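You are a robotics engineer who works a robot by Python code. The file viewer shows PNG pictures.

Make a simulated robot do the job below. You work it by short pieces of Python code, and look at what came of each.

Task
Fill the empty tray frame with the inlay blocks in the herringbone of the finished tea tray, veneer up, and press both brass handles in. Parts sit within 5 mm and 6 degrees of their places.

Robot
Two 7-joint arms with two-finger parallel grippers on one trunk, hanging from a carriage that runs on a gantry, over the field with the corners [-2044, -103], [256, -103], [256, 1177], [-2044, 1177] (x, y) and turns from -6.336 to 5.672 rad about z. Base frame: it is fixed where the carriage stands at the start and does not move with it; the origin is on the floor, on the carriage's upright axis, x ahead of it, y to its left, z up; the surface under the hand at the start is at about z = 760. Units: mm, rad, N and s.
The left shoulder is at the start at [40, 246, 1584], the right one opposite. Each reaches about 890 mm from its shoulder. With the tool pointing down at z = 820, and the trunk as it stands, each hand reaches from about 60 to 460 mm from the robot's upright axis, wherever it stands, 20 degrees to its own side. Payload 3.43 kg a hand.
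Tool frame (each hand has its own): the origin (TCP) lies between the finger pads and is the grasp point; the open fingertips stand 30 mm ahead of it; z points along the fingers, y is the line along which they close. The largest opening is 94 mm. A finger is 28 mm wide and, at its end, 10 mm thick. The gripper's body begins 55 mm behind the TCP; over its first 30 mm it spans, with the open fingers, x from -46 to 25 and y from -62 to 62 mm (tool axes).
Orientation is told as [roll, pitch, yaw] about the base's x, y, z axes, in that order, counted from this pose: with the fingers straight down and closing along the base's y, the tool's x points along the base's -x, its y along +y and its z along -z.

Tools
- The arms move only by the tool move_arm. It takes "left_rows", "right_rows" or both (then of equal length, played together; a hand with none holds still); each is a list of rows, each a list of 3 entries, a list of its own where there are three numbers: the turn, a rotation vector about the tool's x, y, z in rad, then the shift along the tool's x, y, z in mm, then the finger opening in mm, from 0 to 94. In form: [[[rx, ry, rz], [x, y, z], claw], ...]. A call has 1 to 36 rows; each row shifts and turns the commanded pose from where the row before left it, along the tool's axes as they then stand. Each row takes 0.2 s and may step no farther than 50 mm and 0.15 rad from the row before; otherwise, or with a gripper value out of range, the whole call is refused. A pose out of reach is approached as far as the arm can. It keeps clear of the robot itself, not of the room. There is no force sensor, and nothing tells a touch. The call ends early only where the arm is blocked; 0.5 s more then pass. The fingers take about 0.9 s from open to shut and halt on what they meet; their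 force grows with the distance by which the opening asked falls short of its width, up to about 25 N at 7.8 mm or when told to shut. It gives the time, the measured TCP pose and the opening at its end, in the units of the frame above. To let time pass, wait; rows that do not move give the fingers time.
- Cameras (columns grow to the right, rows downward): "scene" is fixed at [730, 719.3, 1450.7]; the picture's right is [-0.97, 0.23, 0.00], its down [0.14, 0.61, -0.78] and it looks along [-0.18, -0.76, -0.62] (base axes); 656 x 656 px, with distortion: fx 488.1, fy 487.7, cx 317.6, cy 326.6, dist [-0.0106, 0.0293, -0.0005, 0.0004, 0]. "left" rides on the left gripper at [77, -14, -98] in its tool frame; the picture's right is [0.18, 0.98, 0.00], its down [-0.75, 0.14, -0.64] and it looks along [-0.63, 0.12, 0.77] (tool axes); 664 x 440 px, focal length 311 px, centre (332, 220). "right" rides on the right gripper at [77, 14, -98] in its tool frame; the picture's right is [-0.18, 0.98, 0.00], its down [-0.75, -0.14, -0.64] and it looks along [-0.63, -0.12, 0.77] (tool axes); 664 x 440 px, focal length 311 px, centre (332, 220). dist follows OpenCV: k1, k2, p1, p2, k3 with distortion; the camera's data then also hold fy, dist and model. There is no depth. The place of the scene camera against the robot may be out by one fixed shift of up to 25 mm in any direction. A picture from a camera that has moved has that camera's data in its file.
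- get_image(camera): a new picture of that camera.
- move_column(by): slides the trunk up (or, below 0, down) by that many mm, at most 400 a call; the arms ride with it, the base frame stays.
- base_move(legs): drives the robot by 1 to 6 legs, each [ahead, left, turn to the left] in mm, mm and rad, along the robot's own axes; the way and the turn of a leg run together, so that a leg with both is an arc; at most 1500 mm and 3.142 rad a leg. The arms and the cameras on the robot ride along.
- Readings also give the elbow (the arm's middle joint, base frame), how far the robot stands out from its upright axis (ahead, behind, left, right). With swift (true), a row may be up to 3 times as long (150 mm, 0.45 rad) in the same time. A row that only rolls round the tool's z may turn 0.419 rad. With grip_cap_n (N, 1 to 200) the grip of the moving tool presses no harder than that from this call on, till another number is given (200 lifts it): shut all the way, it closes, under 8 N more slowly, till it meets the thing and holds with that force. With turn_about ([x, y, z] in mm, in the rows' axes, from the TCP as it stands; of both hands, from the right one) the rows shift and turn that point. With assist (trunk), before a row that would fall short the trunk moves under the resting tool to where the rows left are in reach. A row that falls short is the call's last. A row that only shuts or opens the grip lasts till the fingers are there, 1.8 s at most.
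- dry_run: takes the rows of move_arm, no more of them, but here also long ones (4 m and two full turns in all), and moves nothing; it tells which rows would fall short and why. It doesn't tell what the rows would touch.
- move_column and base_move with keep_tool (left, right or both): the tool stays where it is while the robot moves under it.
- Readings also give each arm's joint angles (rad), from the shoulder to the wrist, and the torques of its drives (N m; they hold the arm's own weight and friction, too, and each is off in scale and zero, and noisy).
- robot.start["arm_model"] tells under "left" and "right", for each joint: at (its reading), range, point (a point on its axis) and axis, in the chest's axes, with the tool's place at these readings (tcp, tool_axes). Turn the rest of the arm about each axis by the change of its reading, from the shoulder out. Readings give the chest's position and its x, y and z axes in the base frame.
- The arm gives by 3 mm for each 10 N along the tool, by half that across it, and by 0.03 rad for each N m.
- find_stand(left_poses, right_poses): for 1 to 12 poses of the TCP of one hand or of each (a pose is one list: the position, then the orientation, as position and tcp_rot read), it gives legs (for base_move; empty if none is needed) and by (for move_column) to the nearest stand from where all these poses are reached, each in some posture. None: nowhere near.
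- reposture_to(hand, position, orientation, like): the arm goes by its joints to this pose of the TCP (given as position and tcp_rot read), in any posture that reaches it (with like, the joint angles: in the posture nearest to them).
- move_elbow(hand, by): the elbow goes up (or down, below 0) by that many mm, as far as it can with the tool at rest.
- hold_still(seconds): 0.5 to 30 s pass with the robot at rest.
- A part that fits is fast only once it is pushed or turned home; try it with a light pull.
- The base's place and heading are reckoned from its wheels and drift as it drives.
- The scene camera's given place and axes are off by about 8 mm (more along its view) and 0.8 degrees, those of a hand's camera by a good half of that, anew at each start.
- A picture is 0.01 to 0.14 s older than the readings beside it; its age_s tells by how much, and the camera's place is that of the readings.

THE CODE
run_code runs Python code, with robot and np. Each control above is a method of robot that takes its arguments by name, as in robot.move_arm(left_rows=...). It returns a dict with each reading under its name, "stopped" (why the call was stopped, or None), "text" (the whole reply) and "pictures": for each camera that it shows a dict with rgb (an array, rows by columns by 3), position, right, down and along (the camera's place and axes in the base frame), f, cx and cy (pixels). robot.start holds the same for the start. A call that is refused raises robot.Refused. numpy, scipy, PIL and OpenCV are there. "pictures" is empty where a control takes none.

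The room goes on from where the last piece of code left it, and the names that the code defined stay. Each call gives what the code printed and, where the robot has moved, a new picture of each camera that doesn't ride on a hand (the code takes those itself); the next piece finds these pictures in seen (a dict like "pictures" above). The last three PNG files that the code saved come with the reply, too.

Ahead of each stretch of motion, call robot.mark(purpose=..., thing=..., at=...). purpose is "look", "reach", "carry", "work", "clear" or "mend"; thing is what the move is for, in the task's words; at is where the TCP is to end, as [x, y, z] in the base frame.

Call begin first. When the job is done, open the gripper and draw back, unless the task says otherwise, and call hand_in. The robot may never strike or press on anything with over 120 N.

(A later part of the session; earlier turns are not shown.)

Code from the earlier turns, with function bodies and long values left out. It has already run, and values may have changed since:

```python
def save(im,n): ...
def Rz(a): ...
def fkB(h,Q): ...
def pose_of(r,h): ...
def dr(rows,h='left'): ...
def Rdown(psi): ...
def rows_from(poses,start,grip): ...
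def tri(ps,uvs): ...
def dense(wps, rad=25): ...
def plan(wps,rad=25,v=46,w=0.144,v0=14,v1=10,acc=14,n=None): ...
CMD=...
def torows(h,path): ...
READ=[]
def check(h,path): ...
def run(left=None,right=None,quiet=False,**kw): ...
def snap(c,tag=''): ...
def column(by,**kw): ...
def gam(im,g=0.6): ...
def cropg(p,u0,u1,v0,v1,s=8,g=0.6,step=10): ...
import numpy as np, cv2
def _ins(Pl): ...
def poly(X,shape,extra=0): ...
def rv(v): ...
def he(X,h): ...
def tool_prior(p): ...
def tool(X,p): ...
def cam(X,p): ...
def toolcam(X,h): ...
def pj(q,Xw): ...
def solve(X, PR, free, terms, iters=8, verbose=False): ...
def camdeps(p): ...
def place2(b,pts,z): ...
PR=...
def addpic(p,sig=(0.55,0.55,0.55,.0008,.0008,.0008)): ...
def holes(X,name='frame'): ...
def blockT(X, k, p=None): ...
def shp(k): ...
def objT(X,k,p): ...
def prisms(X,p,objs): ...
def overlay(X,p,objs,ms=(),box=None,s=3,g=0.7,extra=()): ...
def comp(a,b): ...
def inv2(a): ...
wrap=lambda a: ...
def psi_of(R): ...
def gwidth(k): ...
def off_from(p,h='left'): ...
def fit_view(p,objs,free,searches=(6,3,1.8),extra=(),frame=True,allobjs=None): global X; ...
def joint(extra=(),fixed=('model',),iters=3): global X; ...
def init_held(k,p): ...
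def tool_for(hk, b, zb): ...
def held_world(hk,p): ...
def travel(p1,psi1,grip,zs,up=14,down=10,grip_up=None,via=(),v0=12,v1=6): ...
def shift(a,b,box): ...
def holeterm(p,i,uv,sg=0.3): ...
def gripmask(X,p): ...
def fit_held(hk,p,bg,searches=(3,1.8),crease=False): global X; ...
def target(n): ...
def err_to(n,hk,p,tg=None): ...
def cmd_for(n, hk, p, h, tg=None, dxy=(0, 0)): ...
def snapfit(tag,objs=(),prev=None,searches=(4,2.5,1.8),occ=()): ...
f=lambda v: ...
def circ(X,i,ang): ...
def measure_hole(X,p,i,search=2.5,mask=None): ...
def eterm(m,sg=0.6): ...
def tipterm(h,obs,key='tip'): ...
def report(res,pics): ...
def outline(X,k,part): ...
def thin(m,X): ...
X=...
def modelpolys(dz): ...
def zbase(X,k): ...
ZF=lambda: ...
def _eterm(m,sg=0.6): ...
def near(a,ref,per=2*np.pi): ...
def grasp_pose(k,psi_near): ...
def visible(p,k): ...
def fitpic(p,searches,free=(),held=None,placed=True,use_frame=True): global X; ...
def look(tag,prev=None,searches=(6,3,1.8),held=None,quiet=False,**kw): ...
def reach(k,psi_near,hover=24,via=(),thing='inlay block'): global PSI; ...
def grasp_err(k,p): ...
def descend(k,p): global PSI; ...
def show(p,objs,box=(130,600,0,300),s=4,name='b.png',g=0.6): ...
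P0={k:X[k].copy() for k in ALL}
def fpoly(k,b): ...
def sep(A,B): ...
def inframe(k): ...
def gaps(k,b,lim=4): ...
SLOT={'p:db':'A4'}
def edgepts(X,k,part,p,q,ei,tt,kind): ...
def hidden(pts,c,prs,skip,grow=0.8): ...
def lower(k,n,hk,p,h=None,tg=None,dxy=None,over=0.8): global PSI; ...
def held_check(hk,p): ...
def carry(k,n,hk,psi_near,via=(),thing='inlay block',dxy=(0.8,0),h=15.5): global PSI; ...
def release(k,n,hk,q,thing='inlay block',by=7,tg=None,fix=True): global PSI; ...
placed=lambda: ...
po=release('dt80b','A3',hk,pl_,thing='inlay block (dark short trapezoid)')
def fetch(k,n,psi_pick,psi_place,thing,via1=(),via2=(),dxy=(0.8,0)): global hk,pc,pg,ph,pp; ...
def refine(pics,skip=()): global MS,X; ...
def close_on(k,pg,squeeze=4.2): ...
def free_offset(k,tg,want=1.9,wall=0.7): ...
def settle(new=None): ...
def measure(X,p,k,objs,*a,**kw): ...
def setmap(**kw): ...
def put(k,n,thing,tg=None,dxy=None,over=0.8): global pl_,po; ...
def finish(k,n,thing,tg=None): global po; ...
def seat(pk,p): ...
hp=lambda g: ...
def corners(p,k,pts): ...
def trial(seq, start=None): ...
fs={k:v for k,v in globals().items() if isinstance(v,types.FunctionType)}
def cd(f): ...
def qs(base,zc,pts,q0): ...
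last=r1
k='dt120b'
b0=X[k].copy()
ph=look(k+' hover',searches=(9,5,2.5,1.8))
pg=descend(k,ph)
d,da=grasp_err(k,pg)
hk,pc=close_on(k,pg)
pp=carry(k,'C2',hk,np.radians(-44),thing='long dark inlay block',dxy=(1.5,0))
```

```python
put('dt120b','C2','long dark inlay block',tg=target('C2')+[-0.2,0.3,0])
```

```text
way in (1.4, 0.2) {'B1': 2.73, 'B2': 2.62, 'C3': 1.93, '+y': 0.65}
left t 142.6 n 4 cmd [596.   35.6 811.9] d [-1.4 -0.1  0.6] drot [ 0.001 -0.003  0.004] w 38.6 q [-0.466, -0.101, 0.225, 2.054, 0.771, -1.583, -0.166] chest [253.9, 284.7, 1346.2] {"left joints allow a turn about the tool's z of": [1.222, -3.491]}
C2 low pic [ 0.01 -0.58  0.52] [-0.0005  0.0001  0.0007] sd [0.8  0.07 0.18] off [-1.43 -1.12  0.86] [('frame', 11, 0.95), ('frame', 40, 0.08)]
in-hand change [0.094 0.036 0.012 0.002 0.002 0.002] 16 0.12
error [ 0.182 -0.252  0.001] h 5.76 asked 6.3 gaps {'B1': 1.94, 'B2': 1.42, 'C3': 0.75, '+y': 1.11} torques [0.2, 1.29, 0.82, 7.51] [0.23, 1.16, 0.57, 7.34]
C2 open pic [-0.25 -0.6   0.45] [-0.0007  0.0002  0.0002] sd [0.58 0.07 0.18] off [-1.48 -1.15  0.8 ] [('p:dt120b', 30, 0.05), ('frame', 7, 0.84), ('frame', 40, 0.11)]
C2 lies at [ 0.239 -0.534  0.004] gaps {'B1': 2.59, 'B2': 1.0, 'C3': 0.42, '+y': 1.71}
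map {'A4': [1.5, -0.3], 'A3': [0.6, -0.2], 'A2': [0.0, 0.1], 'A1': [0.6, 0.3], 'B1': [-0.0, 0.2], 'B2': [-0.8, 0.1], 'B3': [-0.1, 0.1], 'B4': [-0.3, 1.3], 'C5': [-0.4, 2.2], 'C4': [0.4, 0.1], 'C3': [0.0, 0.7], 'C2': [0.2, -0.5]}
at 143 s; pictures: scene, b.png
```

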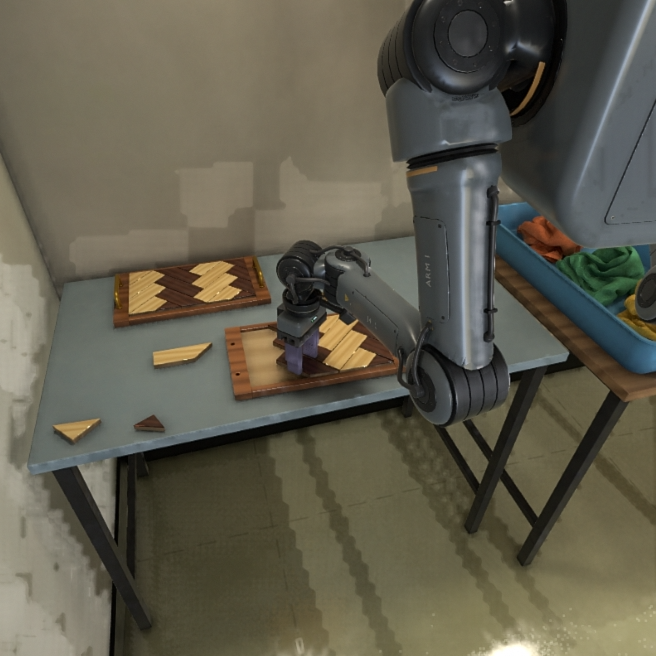

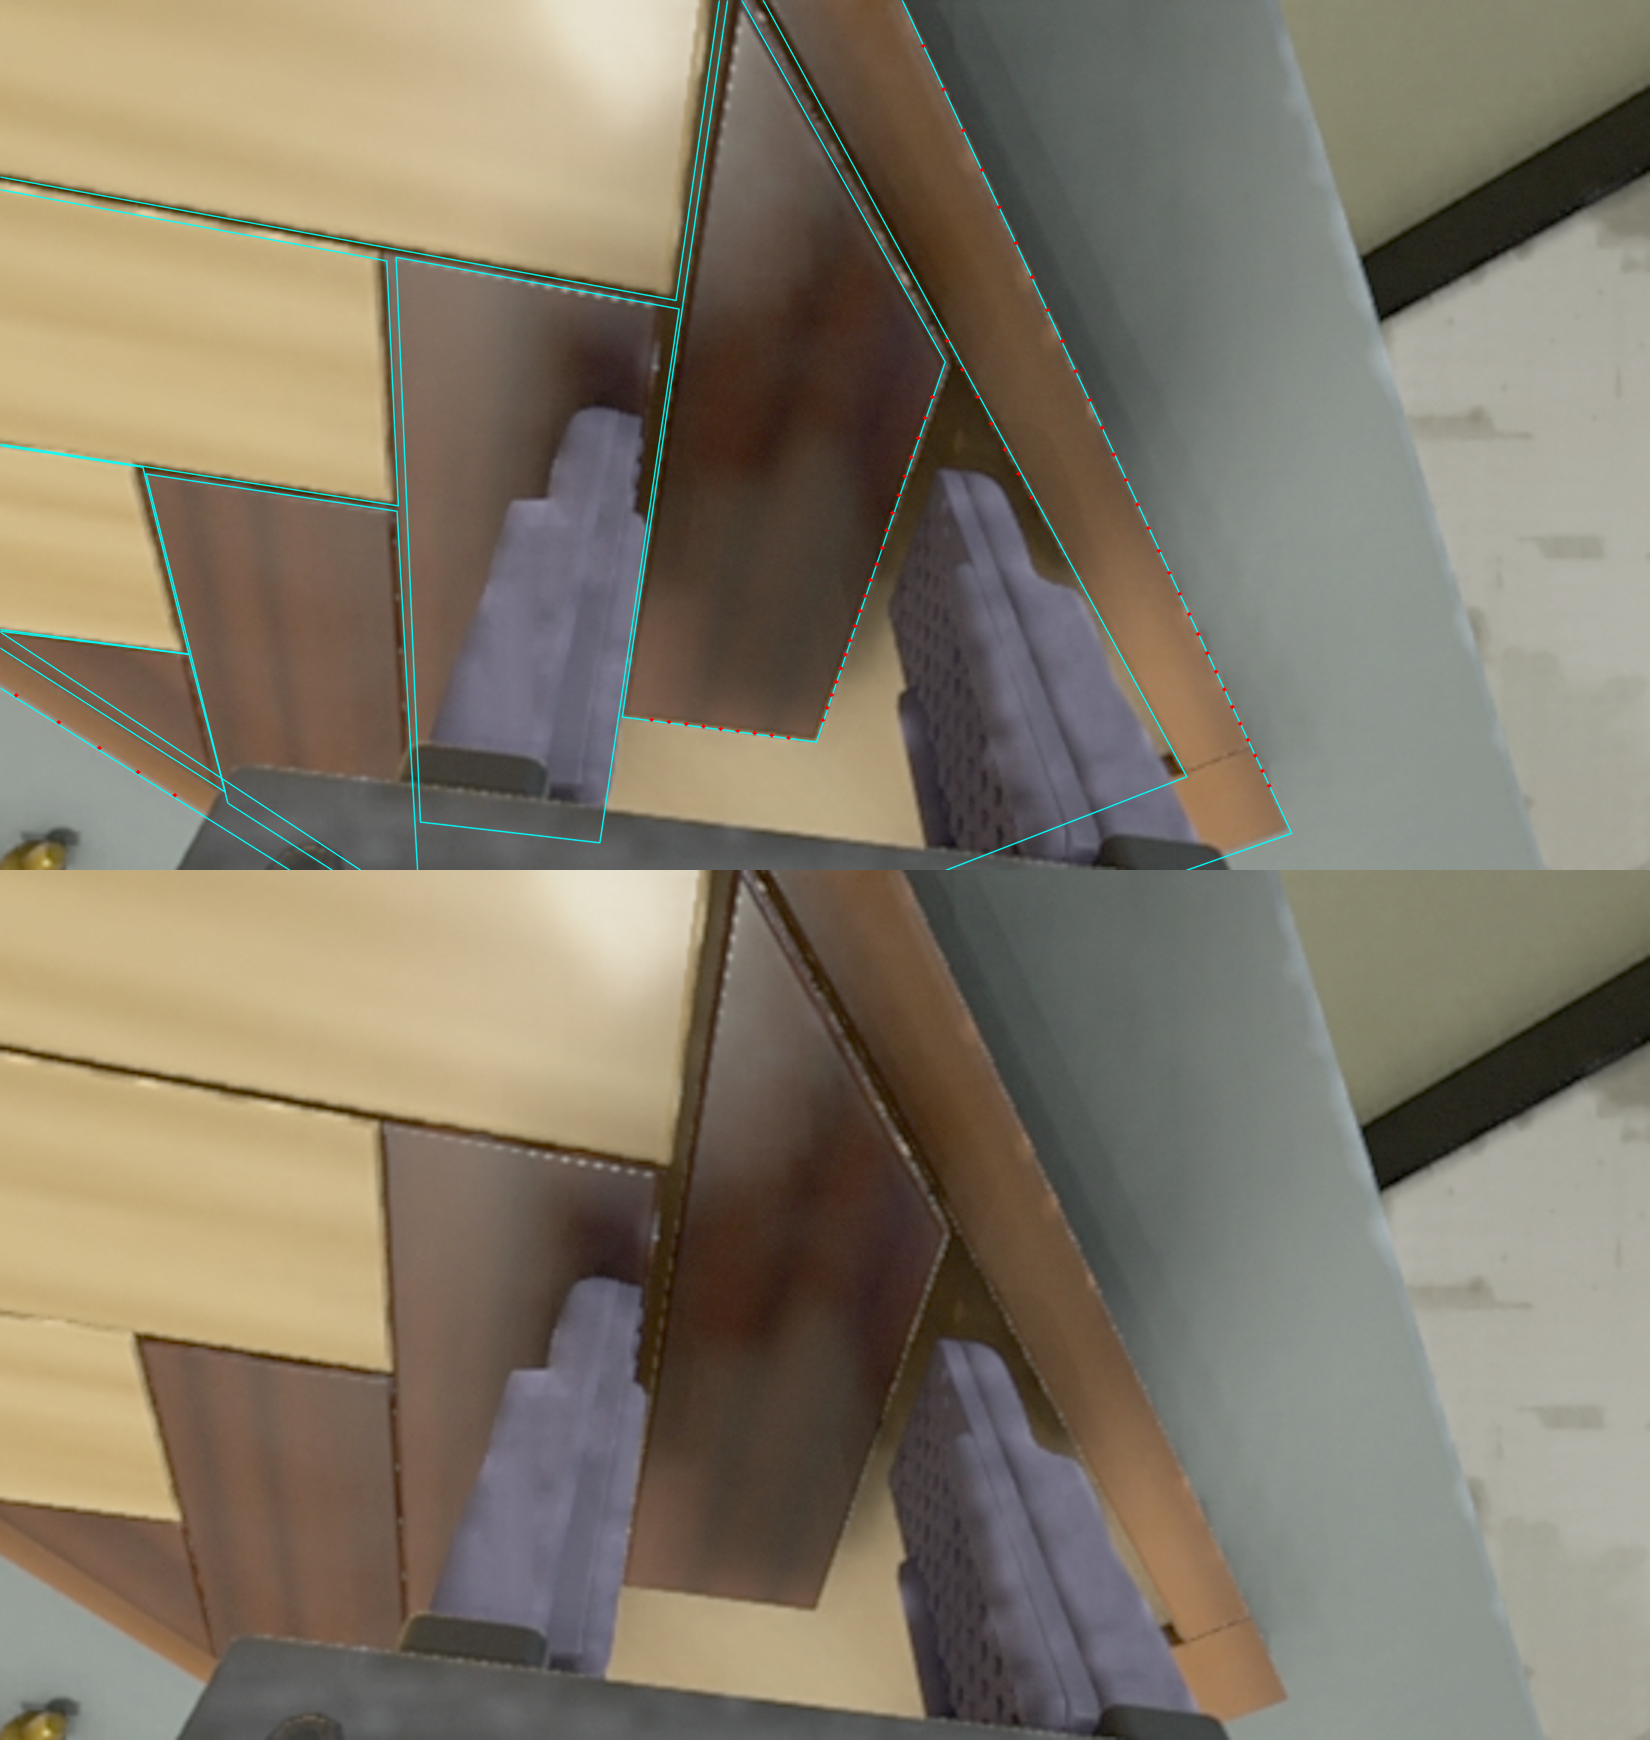

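```python
a=overlay(X,po,placed()+['frame'],box=(200,360,60,200),s=6,g=0.55); b=overlay(X,po,placed()+['frame'],box=(440,560,220,300),s=6,g=0.55)
save(a,'a.png'); save(b,'b.png')
```

```text
at 143 s; pictures: a.png, b.png
```

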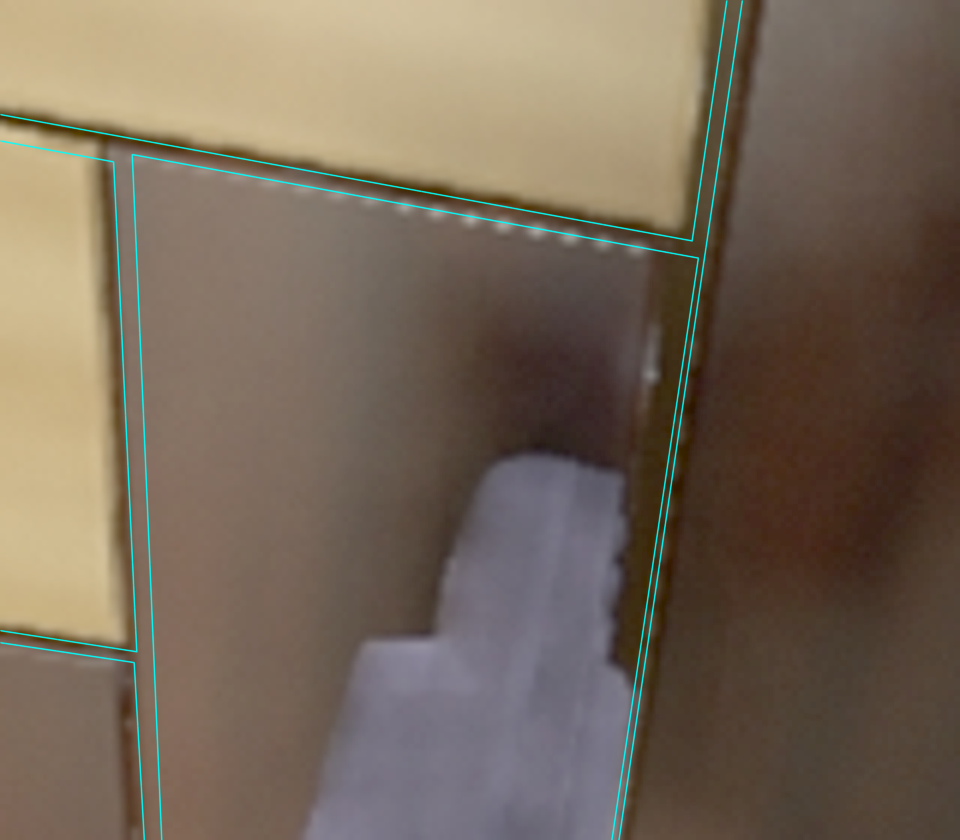

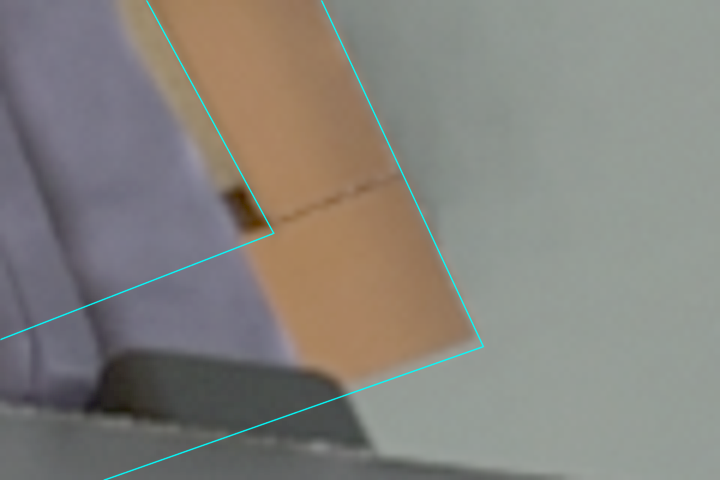

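```python
cd(fs['solve']); cd(fs['_eterm']); cd(fs['gaps'])
def drawmap(extra={},s=5,name='a.png',x0=-150):
    ix,iy=X['fin']; W=int((150-x0)*s); Hh=int(180*s); im=np.full((Hh,W,3),255,np.uint8)
    f=lambda P:np.round(np.c_[(P[:,0]-x0)*s,(90-P[:,1])*s]*16).astype(np.int32)
    cv2.polylines(im,[f(np.array([[-ix,-iy],[ix,-iy],[ix,iy],[-ix,iy]]))],True,(0,0,0),1,cv2.LINE_AA,4)
    for k in placed():
        P=fpoly(k,inframe(k)); cv2.fillPoly(im,[f(P)],(230,200,130) if k[2]=='l' else (120,70,50),cv2.LINE_AA,4); cv2.putText(im,SLOT[k],tuple(int(v) for v in f(P.mean(0)[None])[0]//16),0,0.6,(0,0,255),1)
    for k,b in extra.items():
        cv2.polylines(im,[f(fpoly(k,b))],True,(255,0,0),1,cv2.LINE_AA,4)
    save(im,name)
drawmap({'dsb':target('C1'),'lt80a':target('D1'),'lt120a':target('D2'),'lt120b':target('D3'),'lb':target('D4')},s=6)
for k_,n in (('p:dt120b','C2'),('p:df','C3'),('p:lfa','B2'),('p:lfb','B3'),('p:dt120a','C4')):
    t,R=blockT(X,k_); P=poly(X,shp(k_),0.1); W=(np.c_[P,np.full(len(P),X['H'][0]-0.5)]@R.T+t); print(n,pj(cam(X,po),W).round(1).tolist())
```

```text
solve (X, PR, free, terms, iters=8, verbose=False) 
 X .items (0) get_iter k v swap M0 swap get_iter for_iter unpack_sequence =>k, v k np .array v float (2) map_add jump_backward end_for =>X =>k =>v M0 =>idx 0 =>n 
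 free get_iter for_iter =>k, n idx, k []= n len X, k [] (1) += =>n jump_backward end_for 
 range iters (1) get_iter for_iter =>it 
 np .zeros n, n T2 (1) =>Hm np .zeros n (1) =>g L0 =>allr 
 terms get_iter for_iter unpack_sequence =>deps, fn =>sg 
 fn X (1) sg / =>r0 allr .append r0 sg * (1) it 0 bool(>) IF_FALSE 1 1 r0 1.5 / 2 ** + / jump_forward 1 np .sqrt 1 r0 3 / 2 ** + (1) / =>wt 
 L0 =>cols L0 =>Js 
 deps get_iter for_iter =>k 
 k, idx contains_op IF_FALSE jump_backward 
 range len X, k [] (1) (1) get_iter for_iter =>j 
 X, k [] j [] =>old old 1e-05 + X, k [] j []= Js .append fn X (1) sg / r0 - 1e-05 / (1) old X, k [] j []= cols .append idx, k [] j + (1) jump_backward 
 end_for jump_backward 
 end_for 
 cols IF_TRUE jump_backward 
 np .array Js (1) .T =>J Hm np .ix_ cols cols (2) copy copy [] J .T J wt None None S2 None T2 [] * @ += swap swap []= g cols copy copy [] J .T wt r0 * @ += swap swap []= jump_backward 
 end_for 
 free get_iter for_iter =>k 
 k, PR contains_op IF_FALSE PR, k [] jump_forward X, k [] np .full len X, k [] (1) 1000.0 (2) T2 unpack_sequence =>m =>s 
 np .arange idx, k [] idx, k [] len X, k [] (1) + (2) =>i np .asarray s float (2) np .ones len i (1) (1) * =>s Hm i i T2 copy copy [] 1 s 2 ** / += swap swap []= g i copy copy [] X, k [] m - s 2 ** / += swap swap []= jump_backward 
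 end_for 
 np .linalg .solve Hm, g (2) unary_negative =>d 
 free get_iter for_iter =>k, X k [] d idx, k [] idx, k [] len X, k [] (1) + binary_slice + X, k []= jump_backward end_for jump_backward 
 end_for 
 np .sqrt np .diag np .linalg .inv Hm (1) (1) (1) =>C free get_iter k swap M0 swap get_iter for_iter =>k, k C idx, k [] idx, k [] len X, k [] (1) + binary_slice map_add jump_backward end_for =>sd =>k 
 X sd allr T3 return_value 
 swap 
 swap =>v =>k reraise 
 swap 
 swap =>k reraise
_eterm (m, sg=0.6) make_cell make_cell make_cell 
 m 'p' [] m 'k' [] swap store_deref store_deref 
 camdeps p (1) k 'zt' 'fz' L3 + k ('frame', 'model') contains_op IF_FALSE 'fin' 'fout' L2 jump_forward L0 ('w', 's', 'H', 'zp') list_extend + =>deps 
 k m p T3 <fn> make_function set_function_attribute =>fn 
 deps, fn sg T3 return_value
gaps (k, b, lim=4) 
 fpoly k, b (2) =>A M0 =>out 
 ALL get_iter for_iter =>o 
 ZB .get o (1) 'floor' bool(==) IF_TRUE jump_backward o, k bool(!=) IF_TRUE jump_backward sep A fpoly o inframe o (1) (2) (2) out SLOT o [] []= jump_backward 
 end_for 
 X 'fin' [] unpack_sequence =>ix, iy out .update A None None S2 0 T2 [] .min (0) ix + ix, A None None S2 0 T2 [] .max (0) - A None None S2 1 T2 [] .min (0) iy + iy, A None None S2 1 T2 [] .max (0) - ('-x', '+x', '-y', '+y') C4 (1) 
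 out .items (0) get_iter o v swap M0 swap get_iter for_iter unpack_sequence =>o, v v, lim bool(<) IF_TRUE jump_backward o round float v (1) 2 (2) map_add jump_backward end_for swap =>v =>o return_value 
 swap 
 swap =>v =>o reraise
C2 [[333.2, -6.3], [297.2, 237.8], [361.5, 246.1], [404.1, 119.7]]
C3 [[289.4, 279.7], [315.7, 102.3], [222.1, 85.2], [230.0, 272.8]]
B2 [[2.8, 41.9], [314.7, 98.9], [331.0, -14.1], [-60.6, -102.4]]
B3 [[-51.4, 124.9], [222.4, 167.4], [218.5, 86.3], [-114.3, 25.0]]
C4 [[229.8, 307.7], [221.9, 169.5], [139.0, 157.2], [165.9, 266.6]]
at 143 s; pictures: a.png
```

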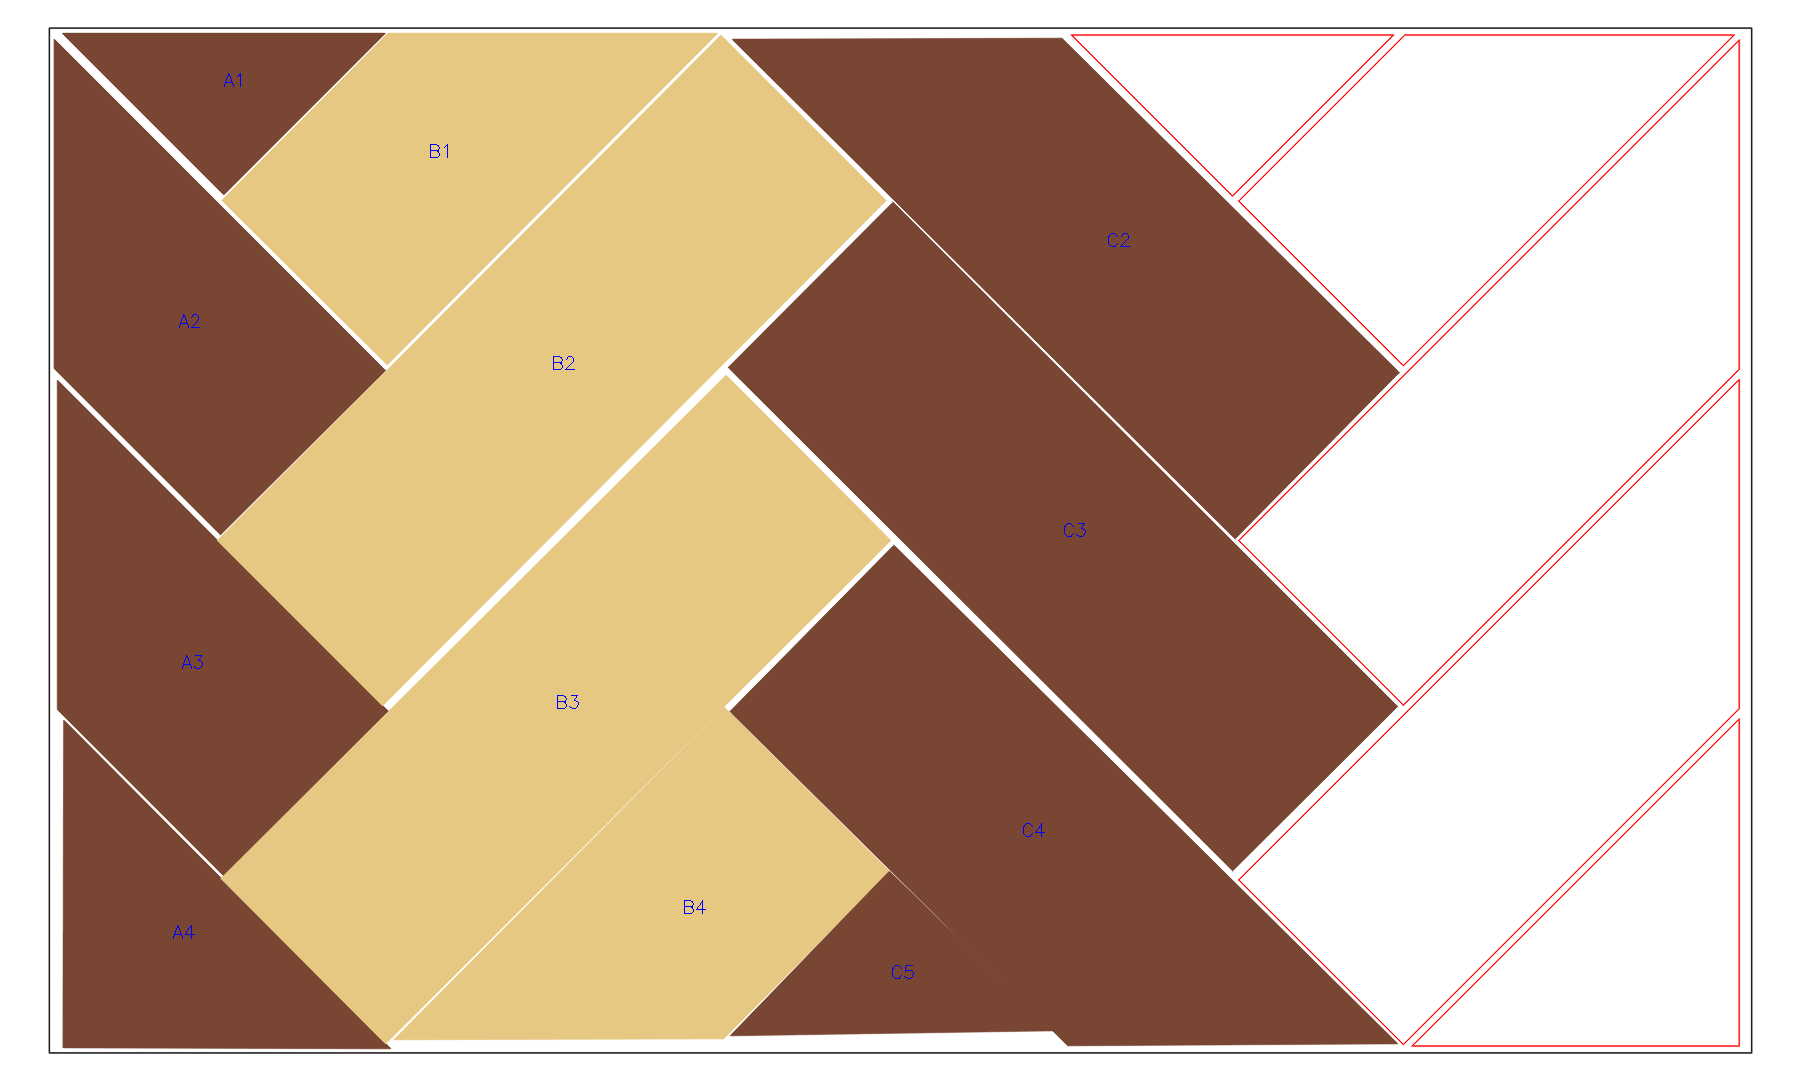

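```python
def fcorner(X,sx,sy,part='fin'):
    b=X['frame']; return np.r_[b[:2]+Rz(b[2])[:2,:2]@(X[part]*[sx,sy]),X['zt'][0]+X['fz'][0]]
def ptterm(p,fn,uv,deps=(),sg=0.3): return (camdeps(p)+['frame']+list(deps),lambda X:(pj(cam(X,p),np.atleast_2d(fn(X)))-uv).ravel(),sg)
uv=pj(cam(X,po),fcorner(X,1,1)[None])[0]+[-0.7,-1.5]
kp='pic%d'%po['idx']; PRl=dict(PR); PRl['p:dt120b']=(X['p:dt120b'].copy(),np.array([3,3,.03]))
X,sd,res=solve(X,PRl,[kp,'p:dt120b'],[eterm(m) for m in po['ms']]+[ptterm(po,lambda X:fcorner(X,1,1),uv)],iters=5)
print(X[kp].round(3),(inframe('p:dt120b')-target('C2')).round(3),res[-1]); P0['p:dt120b']=X['p:dt120b'].copy()
save(np.hstack([cropg(po,200,330,70,190,s=7,g=0.55)]),'a.png')
save(overlay(X,po,placed()+['frame'],box=(90,640,0,290),s=3,g=0.6),'b.png')
```

```text
[ 0.973 -0.613  0.573 -0.    -0.     0.   ] [ 1.629 -0.651  0.004] [0.02992899 0.1785591 ]
at 143 s; pictures: a.png, b.png
```

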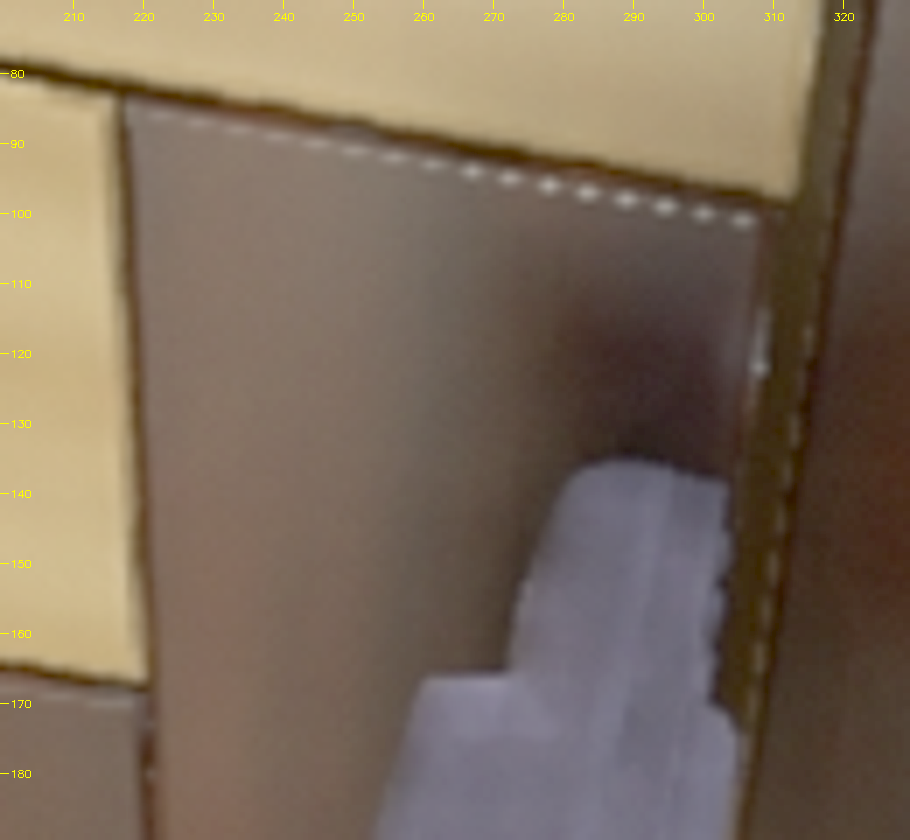

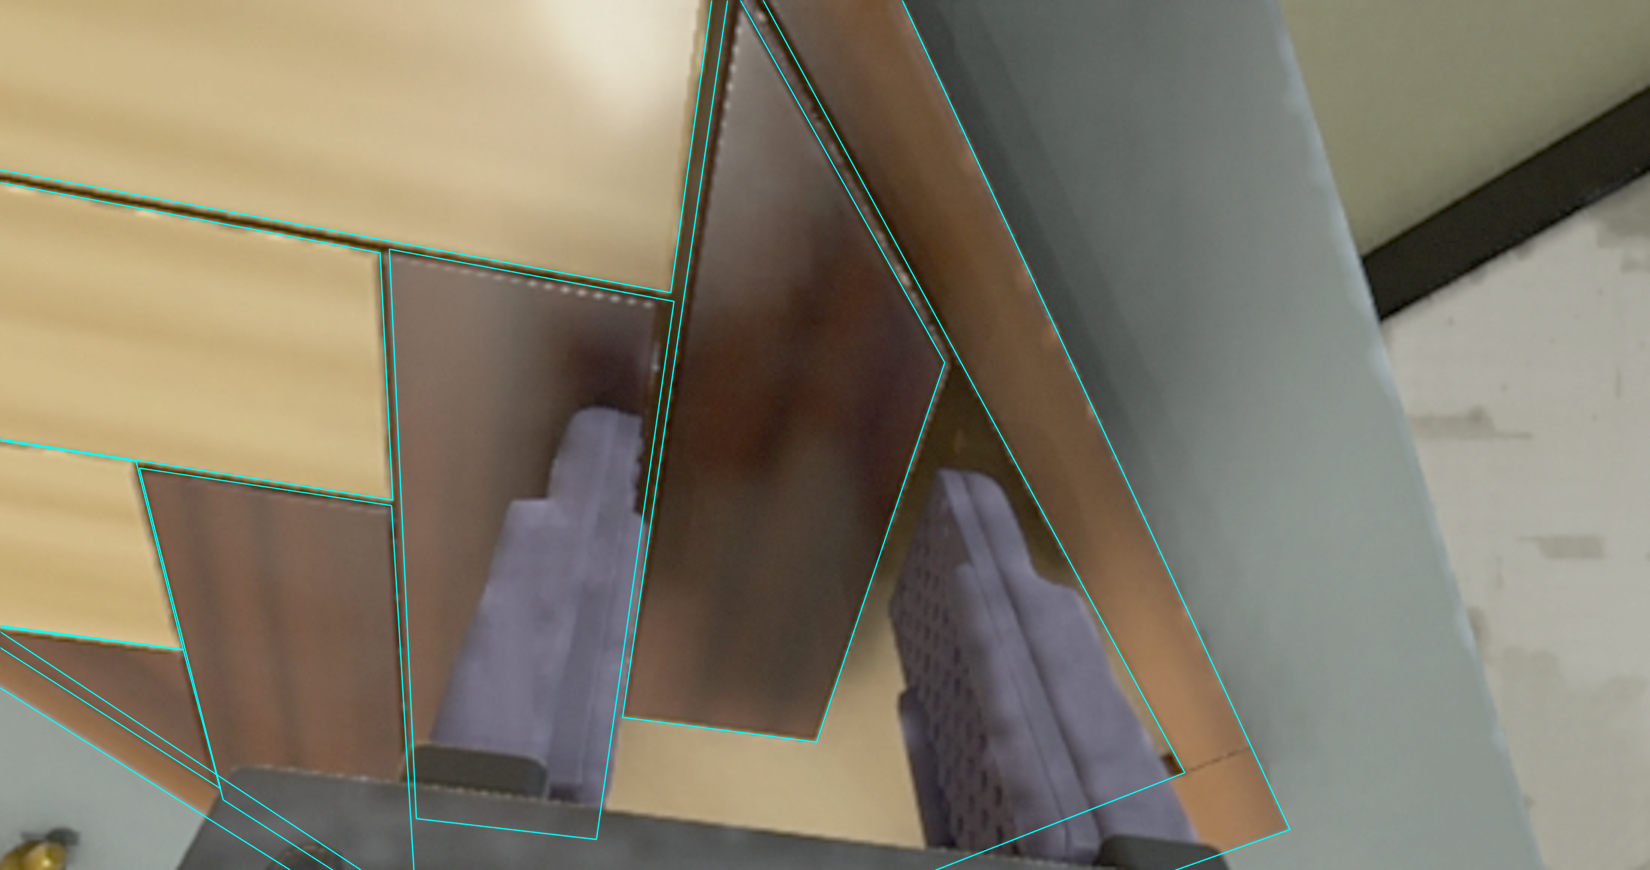

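```python
corners(po,'p:df',{1:(310.3,100.3),2:(218,83.6)})
b=inframe('p:df'); b[2]=target('C3')[2]+0.003; 
setmap(C3=(-1.0,-0.5)); settle()
fetch('dsb','C1',-16,1,'small dark inlay triangle',dxy=(2.0,0))
```

```text
C3 [-0.32 -0.45  0.  ]
map {'A4': [1.5, -0.4], 'A3': [0.6, -0.2], 'A2': [0.0, 0.1], 'A1': [0.6, 0.3], 'B1': [-0.0, 0.2], 'B2': [-0.8, 0.1], 'B3': [-0.2, 0.1], 'B4': [-0.3, 1.3], 'C5': [-0.5, 2.2], 'C4': [0.4, 0.0], 'C3': [-0.8, -0.3], 'C2': [1.6, -0.7]}
left t 146.1 n 10 cmd [882.3 108.4 821.5] d [-1.6  1.1  0.5] drot [ 0.002 -0.004  0.005] w 44.4 q [-0.045, 0.089, 1.114, 1.593, 0.759, -1.679, -0.531] chest [254.1, 284.7, 1346.1] {"left joints allow a turn about the tool's z of": [4.014, -4.014]}
dsb hover pic [ 0.84 -1.06 -0.55] [ 0.0002 -0.0001 -0.    ] sd [0.36 0.34 0.35] off [-0.99 -0.23  0.02] [('dsb', 32, 0.24), ('lb', 5, 0.04), ('lt120b', 27, 0.1)]
block moved in the fit by [-0.115 -0.032  0.005]
left t 147.4 n 4 cmd [882.2 109.8 797.5] d [-1.5  1.3  1.4] drot [ 0.002 -0.004  0.006] w 40.4 q [0.005, 0.073, 1.168, 1.527, 0.733, -1.599, -0.562] chest [254.1, 284.8, 1346.1] {"left joints allow a turn about the tool's z of": [4.189, -4.189]}
dsb grasp pic [ 0.51 -0.28 -0.45] [-0.0001  0.      0.    ] sd [0.38 0.36 0.33] off [-0.95  0.43  1.42] [('dsb', 36, 0.2), ('lt120b', 18, 0.06)]
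grasp error [-0.08 -0.62 -1.4 ] 0.0021
left t 148.2 n 2 cmd [882.2 109.8 796.1] d [-2.3  0.1  2.1] drot [ 0.002 -0.004  0.006] w 26.2 q [0.009, 0.072, 1.171, 1.524, 0.731, -1.593, -0.564] chest [254.1, 284.7, 1346.1] {"left joints allow a turn about the tool's z of": [4.363, -4.189]}
dsb closed pic [ 0.21  0.31 -0.13] [-0.      0.      0.0003] sd [0.39 0.38 0.4 ] off [-0.91  0.34  1.24] [('dsb', 17, 0.14), ('lt120b', 18, 0.09)]
prior [ 0.744 -0.125 -0.002 26.211  0.     0.   ]
held:dsb [ 0.866 -0.194 -0.001 26.194 -0.    -0.   ] [0.197 0.074 0.003 0.282 0.001 0.001] 27 0.42
depth 5.51 width 26.2
left t 150.7 n 10 cmd [619.7  55.9 822.3] d [-0.6 -0.9  0.9] drot [ 0.002 -0.004  0.005] w 26.2 q [-0.476, -0.082, 0.258, 2.079, 0.995, -1.623, 0.382] chest [254.4, 284.6, 1346.8] {"left joints allow a turn about the tool's z of": [1.222, -2.793]}
C1 hover pic [-0.18 -0.52  0.42] [ 0.0001  0.0006 -0.0004] sd [0.25 0.11 0.15] off [-0.91 -0.97  0.96] [('p:dt120a', 13, 0.4), ('p:df', 18, 0.05), ('p:dt120b', 19, 0.12), ('frame', 33, 0.08), ('frame', 28, 0.16)]
in-hand change [-0.085  0.142 -0.003  0.318 -0.009 -0.003] 22 0.33
error to place [ 2.856 -1.948  0.004] 16.25 [-0.0023 -0.0008  1.    ] gaps there {'C2': 0.61, '+y': 1.15}
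at 151 s; pictures: scene, a.png, b.png
```

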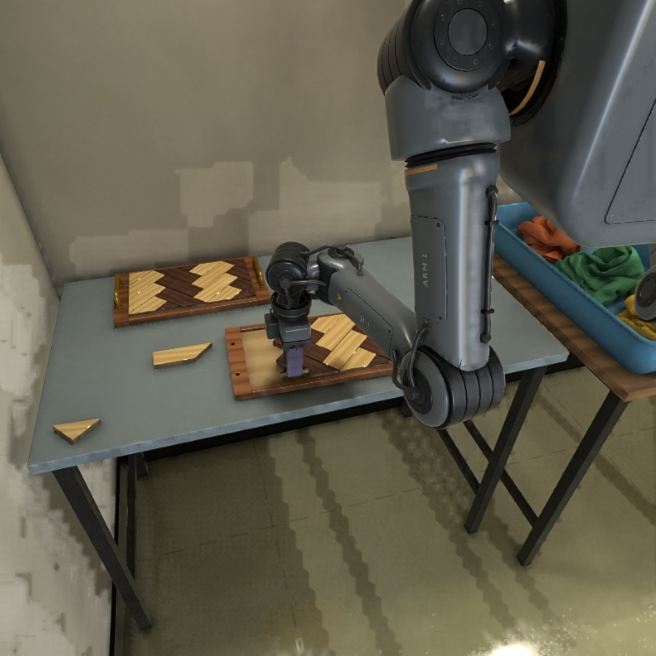

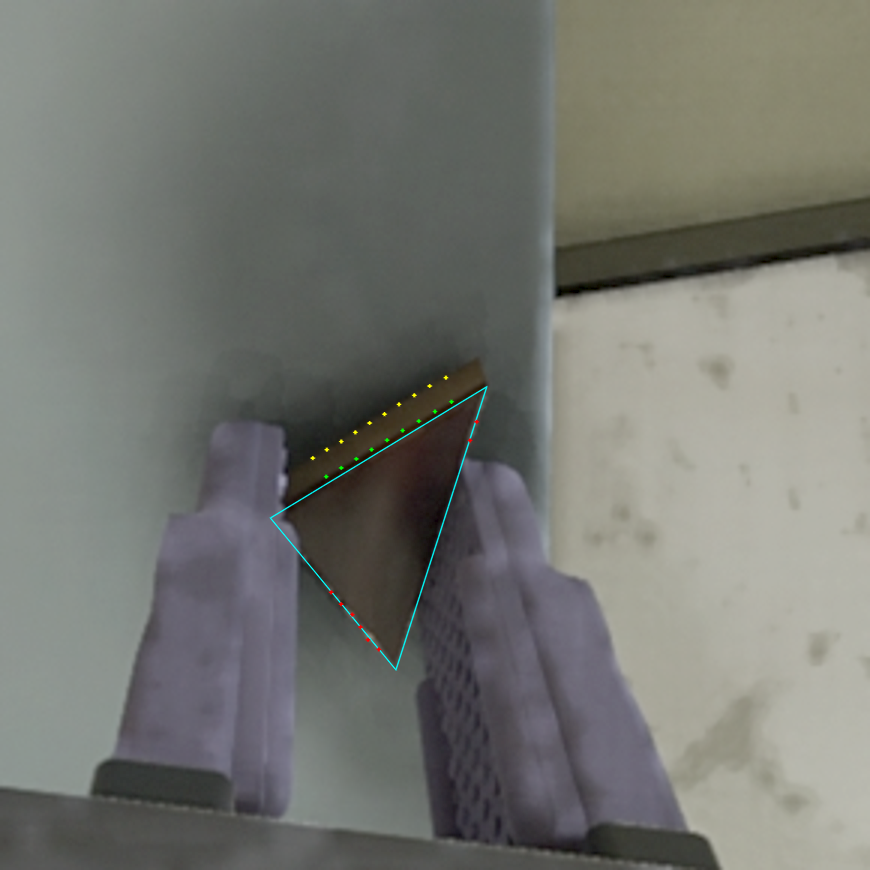

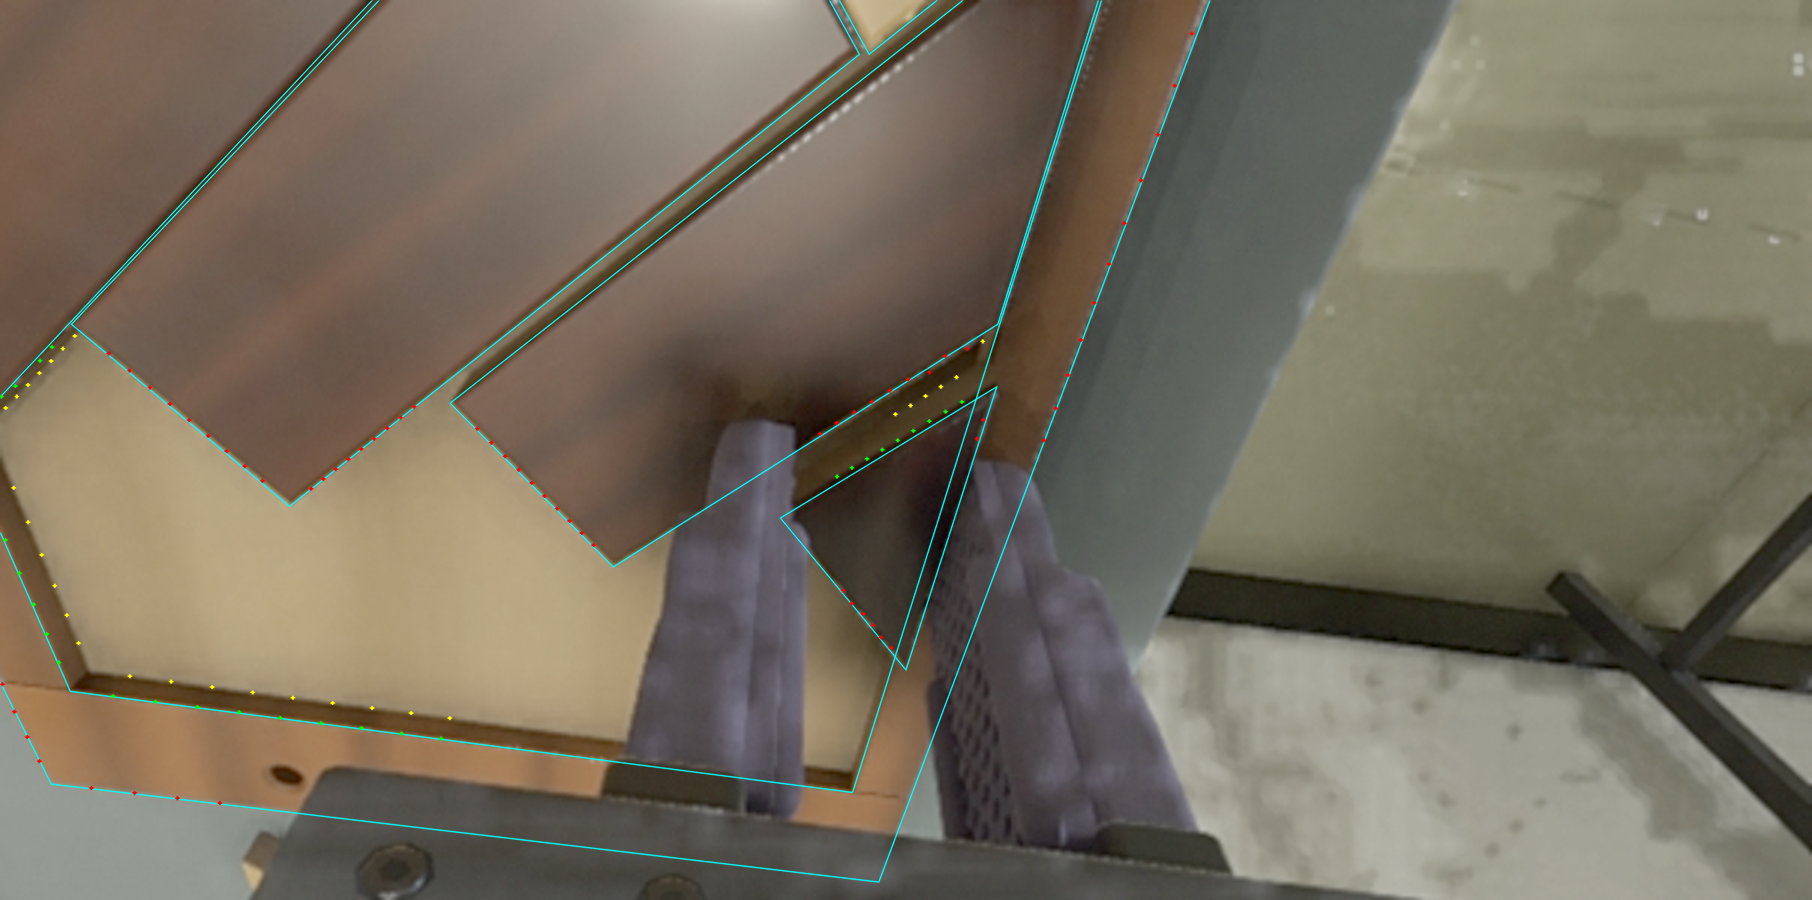

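```python
put('dsb','C1','small dark inlay triangle',tg=target('C1')+[-0.5,0,0],dxy=(2.4,-0.2),over=1.2)
```

```text
left t 151.7 n 4 cmd [616.4  57.8 812.7] d [-0.9 -1.   1.3] drot [ 0.002 -0.004  0.008] w 26.2 q [-0.461, -0.129, 0.284, 2.054, 0.99, -1.585, 0.34] chest [254.1, 284.8, 1346.8] {"left joints allow a turn about the tool's z of": [0.698, -2.967]}
C1 low pic [ 0.07 -0.36 -0.01] [ 0.0003  0.0004 -0.0003] sd [0.25 0.1  0.15] off [-0.29 -0.89  0.83] [('p:dt120a', 16, 0.55), ('p:df', 19, 0.06), ('p:dt120b', 10, 0.03), ('frame', 30, 0.11), ('frame', 26, 0.08)]
in-hand change [ 0.193 -0.058 -0.006  0.152 -0.001  0.003] 17 0.17
error [0.632 0.107 0.003] h 6.58 asked 6.71 gaps {'C2': 0.78, '+y': 0.96} torques [-0.03, 1.1, 1.19, 7.06] [0.28, 0.96, 0.82, 7.23]
C1 open pic [ 0.56 -0.59  0.37] [ 0.      0.0001 -0.0001] sd [0.24 0.1  0.15] off [-0.53 -0.66  1.05] [('p:dt120a', 16, 0.17), ('p:df', 18, 0.05), ('p:dt120b', 9, 0.02), ('p:dsb', 9, 0.2), ('frame', 28, 0.13), ('frame', 27, 0.15)]
C1 lies at [-0.829  0.33  -0.002] gaps {'C2': 0.24, '+y': 0.77}
map {'A4': [1.5, -0.4], 'A3': [0.6, -0.2], 'A2': [0.0, 0.1], 'A1': [0.6, 0.3], 'B1': [-0.0, 0.2], 'B2': [-0.8, 0.1], 'B3': [-0.2, 0.1], 'B4': [-0.3, 1.3], 'C5': [-0.5, 2.2], 'C4': [0.5, 0.2], 'C3': [-0.7, 0.0], 'C2': [1.4, -0.6], 'C1': [-0.8, 0.3]}
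at 153 s; pictures: scene, b.png
```

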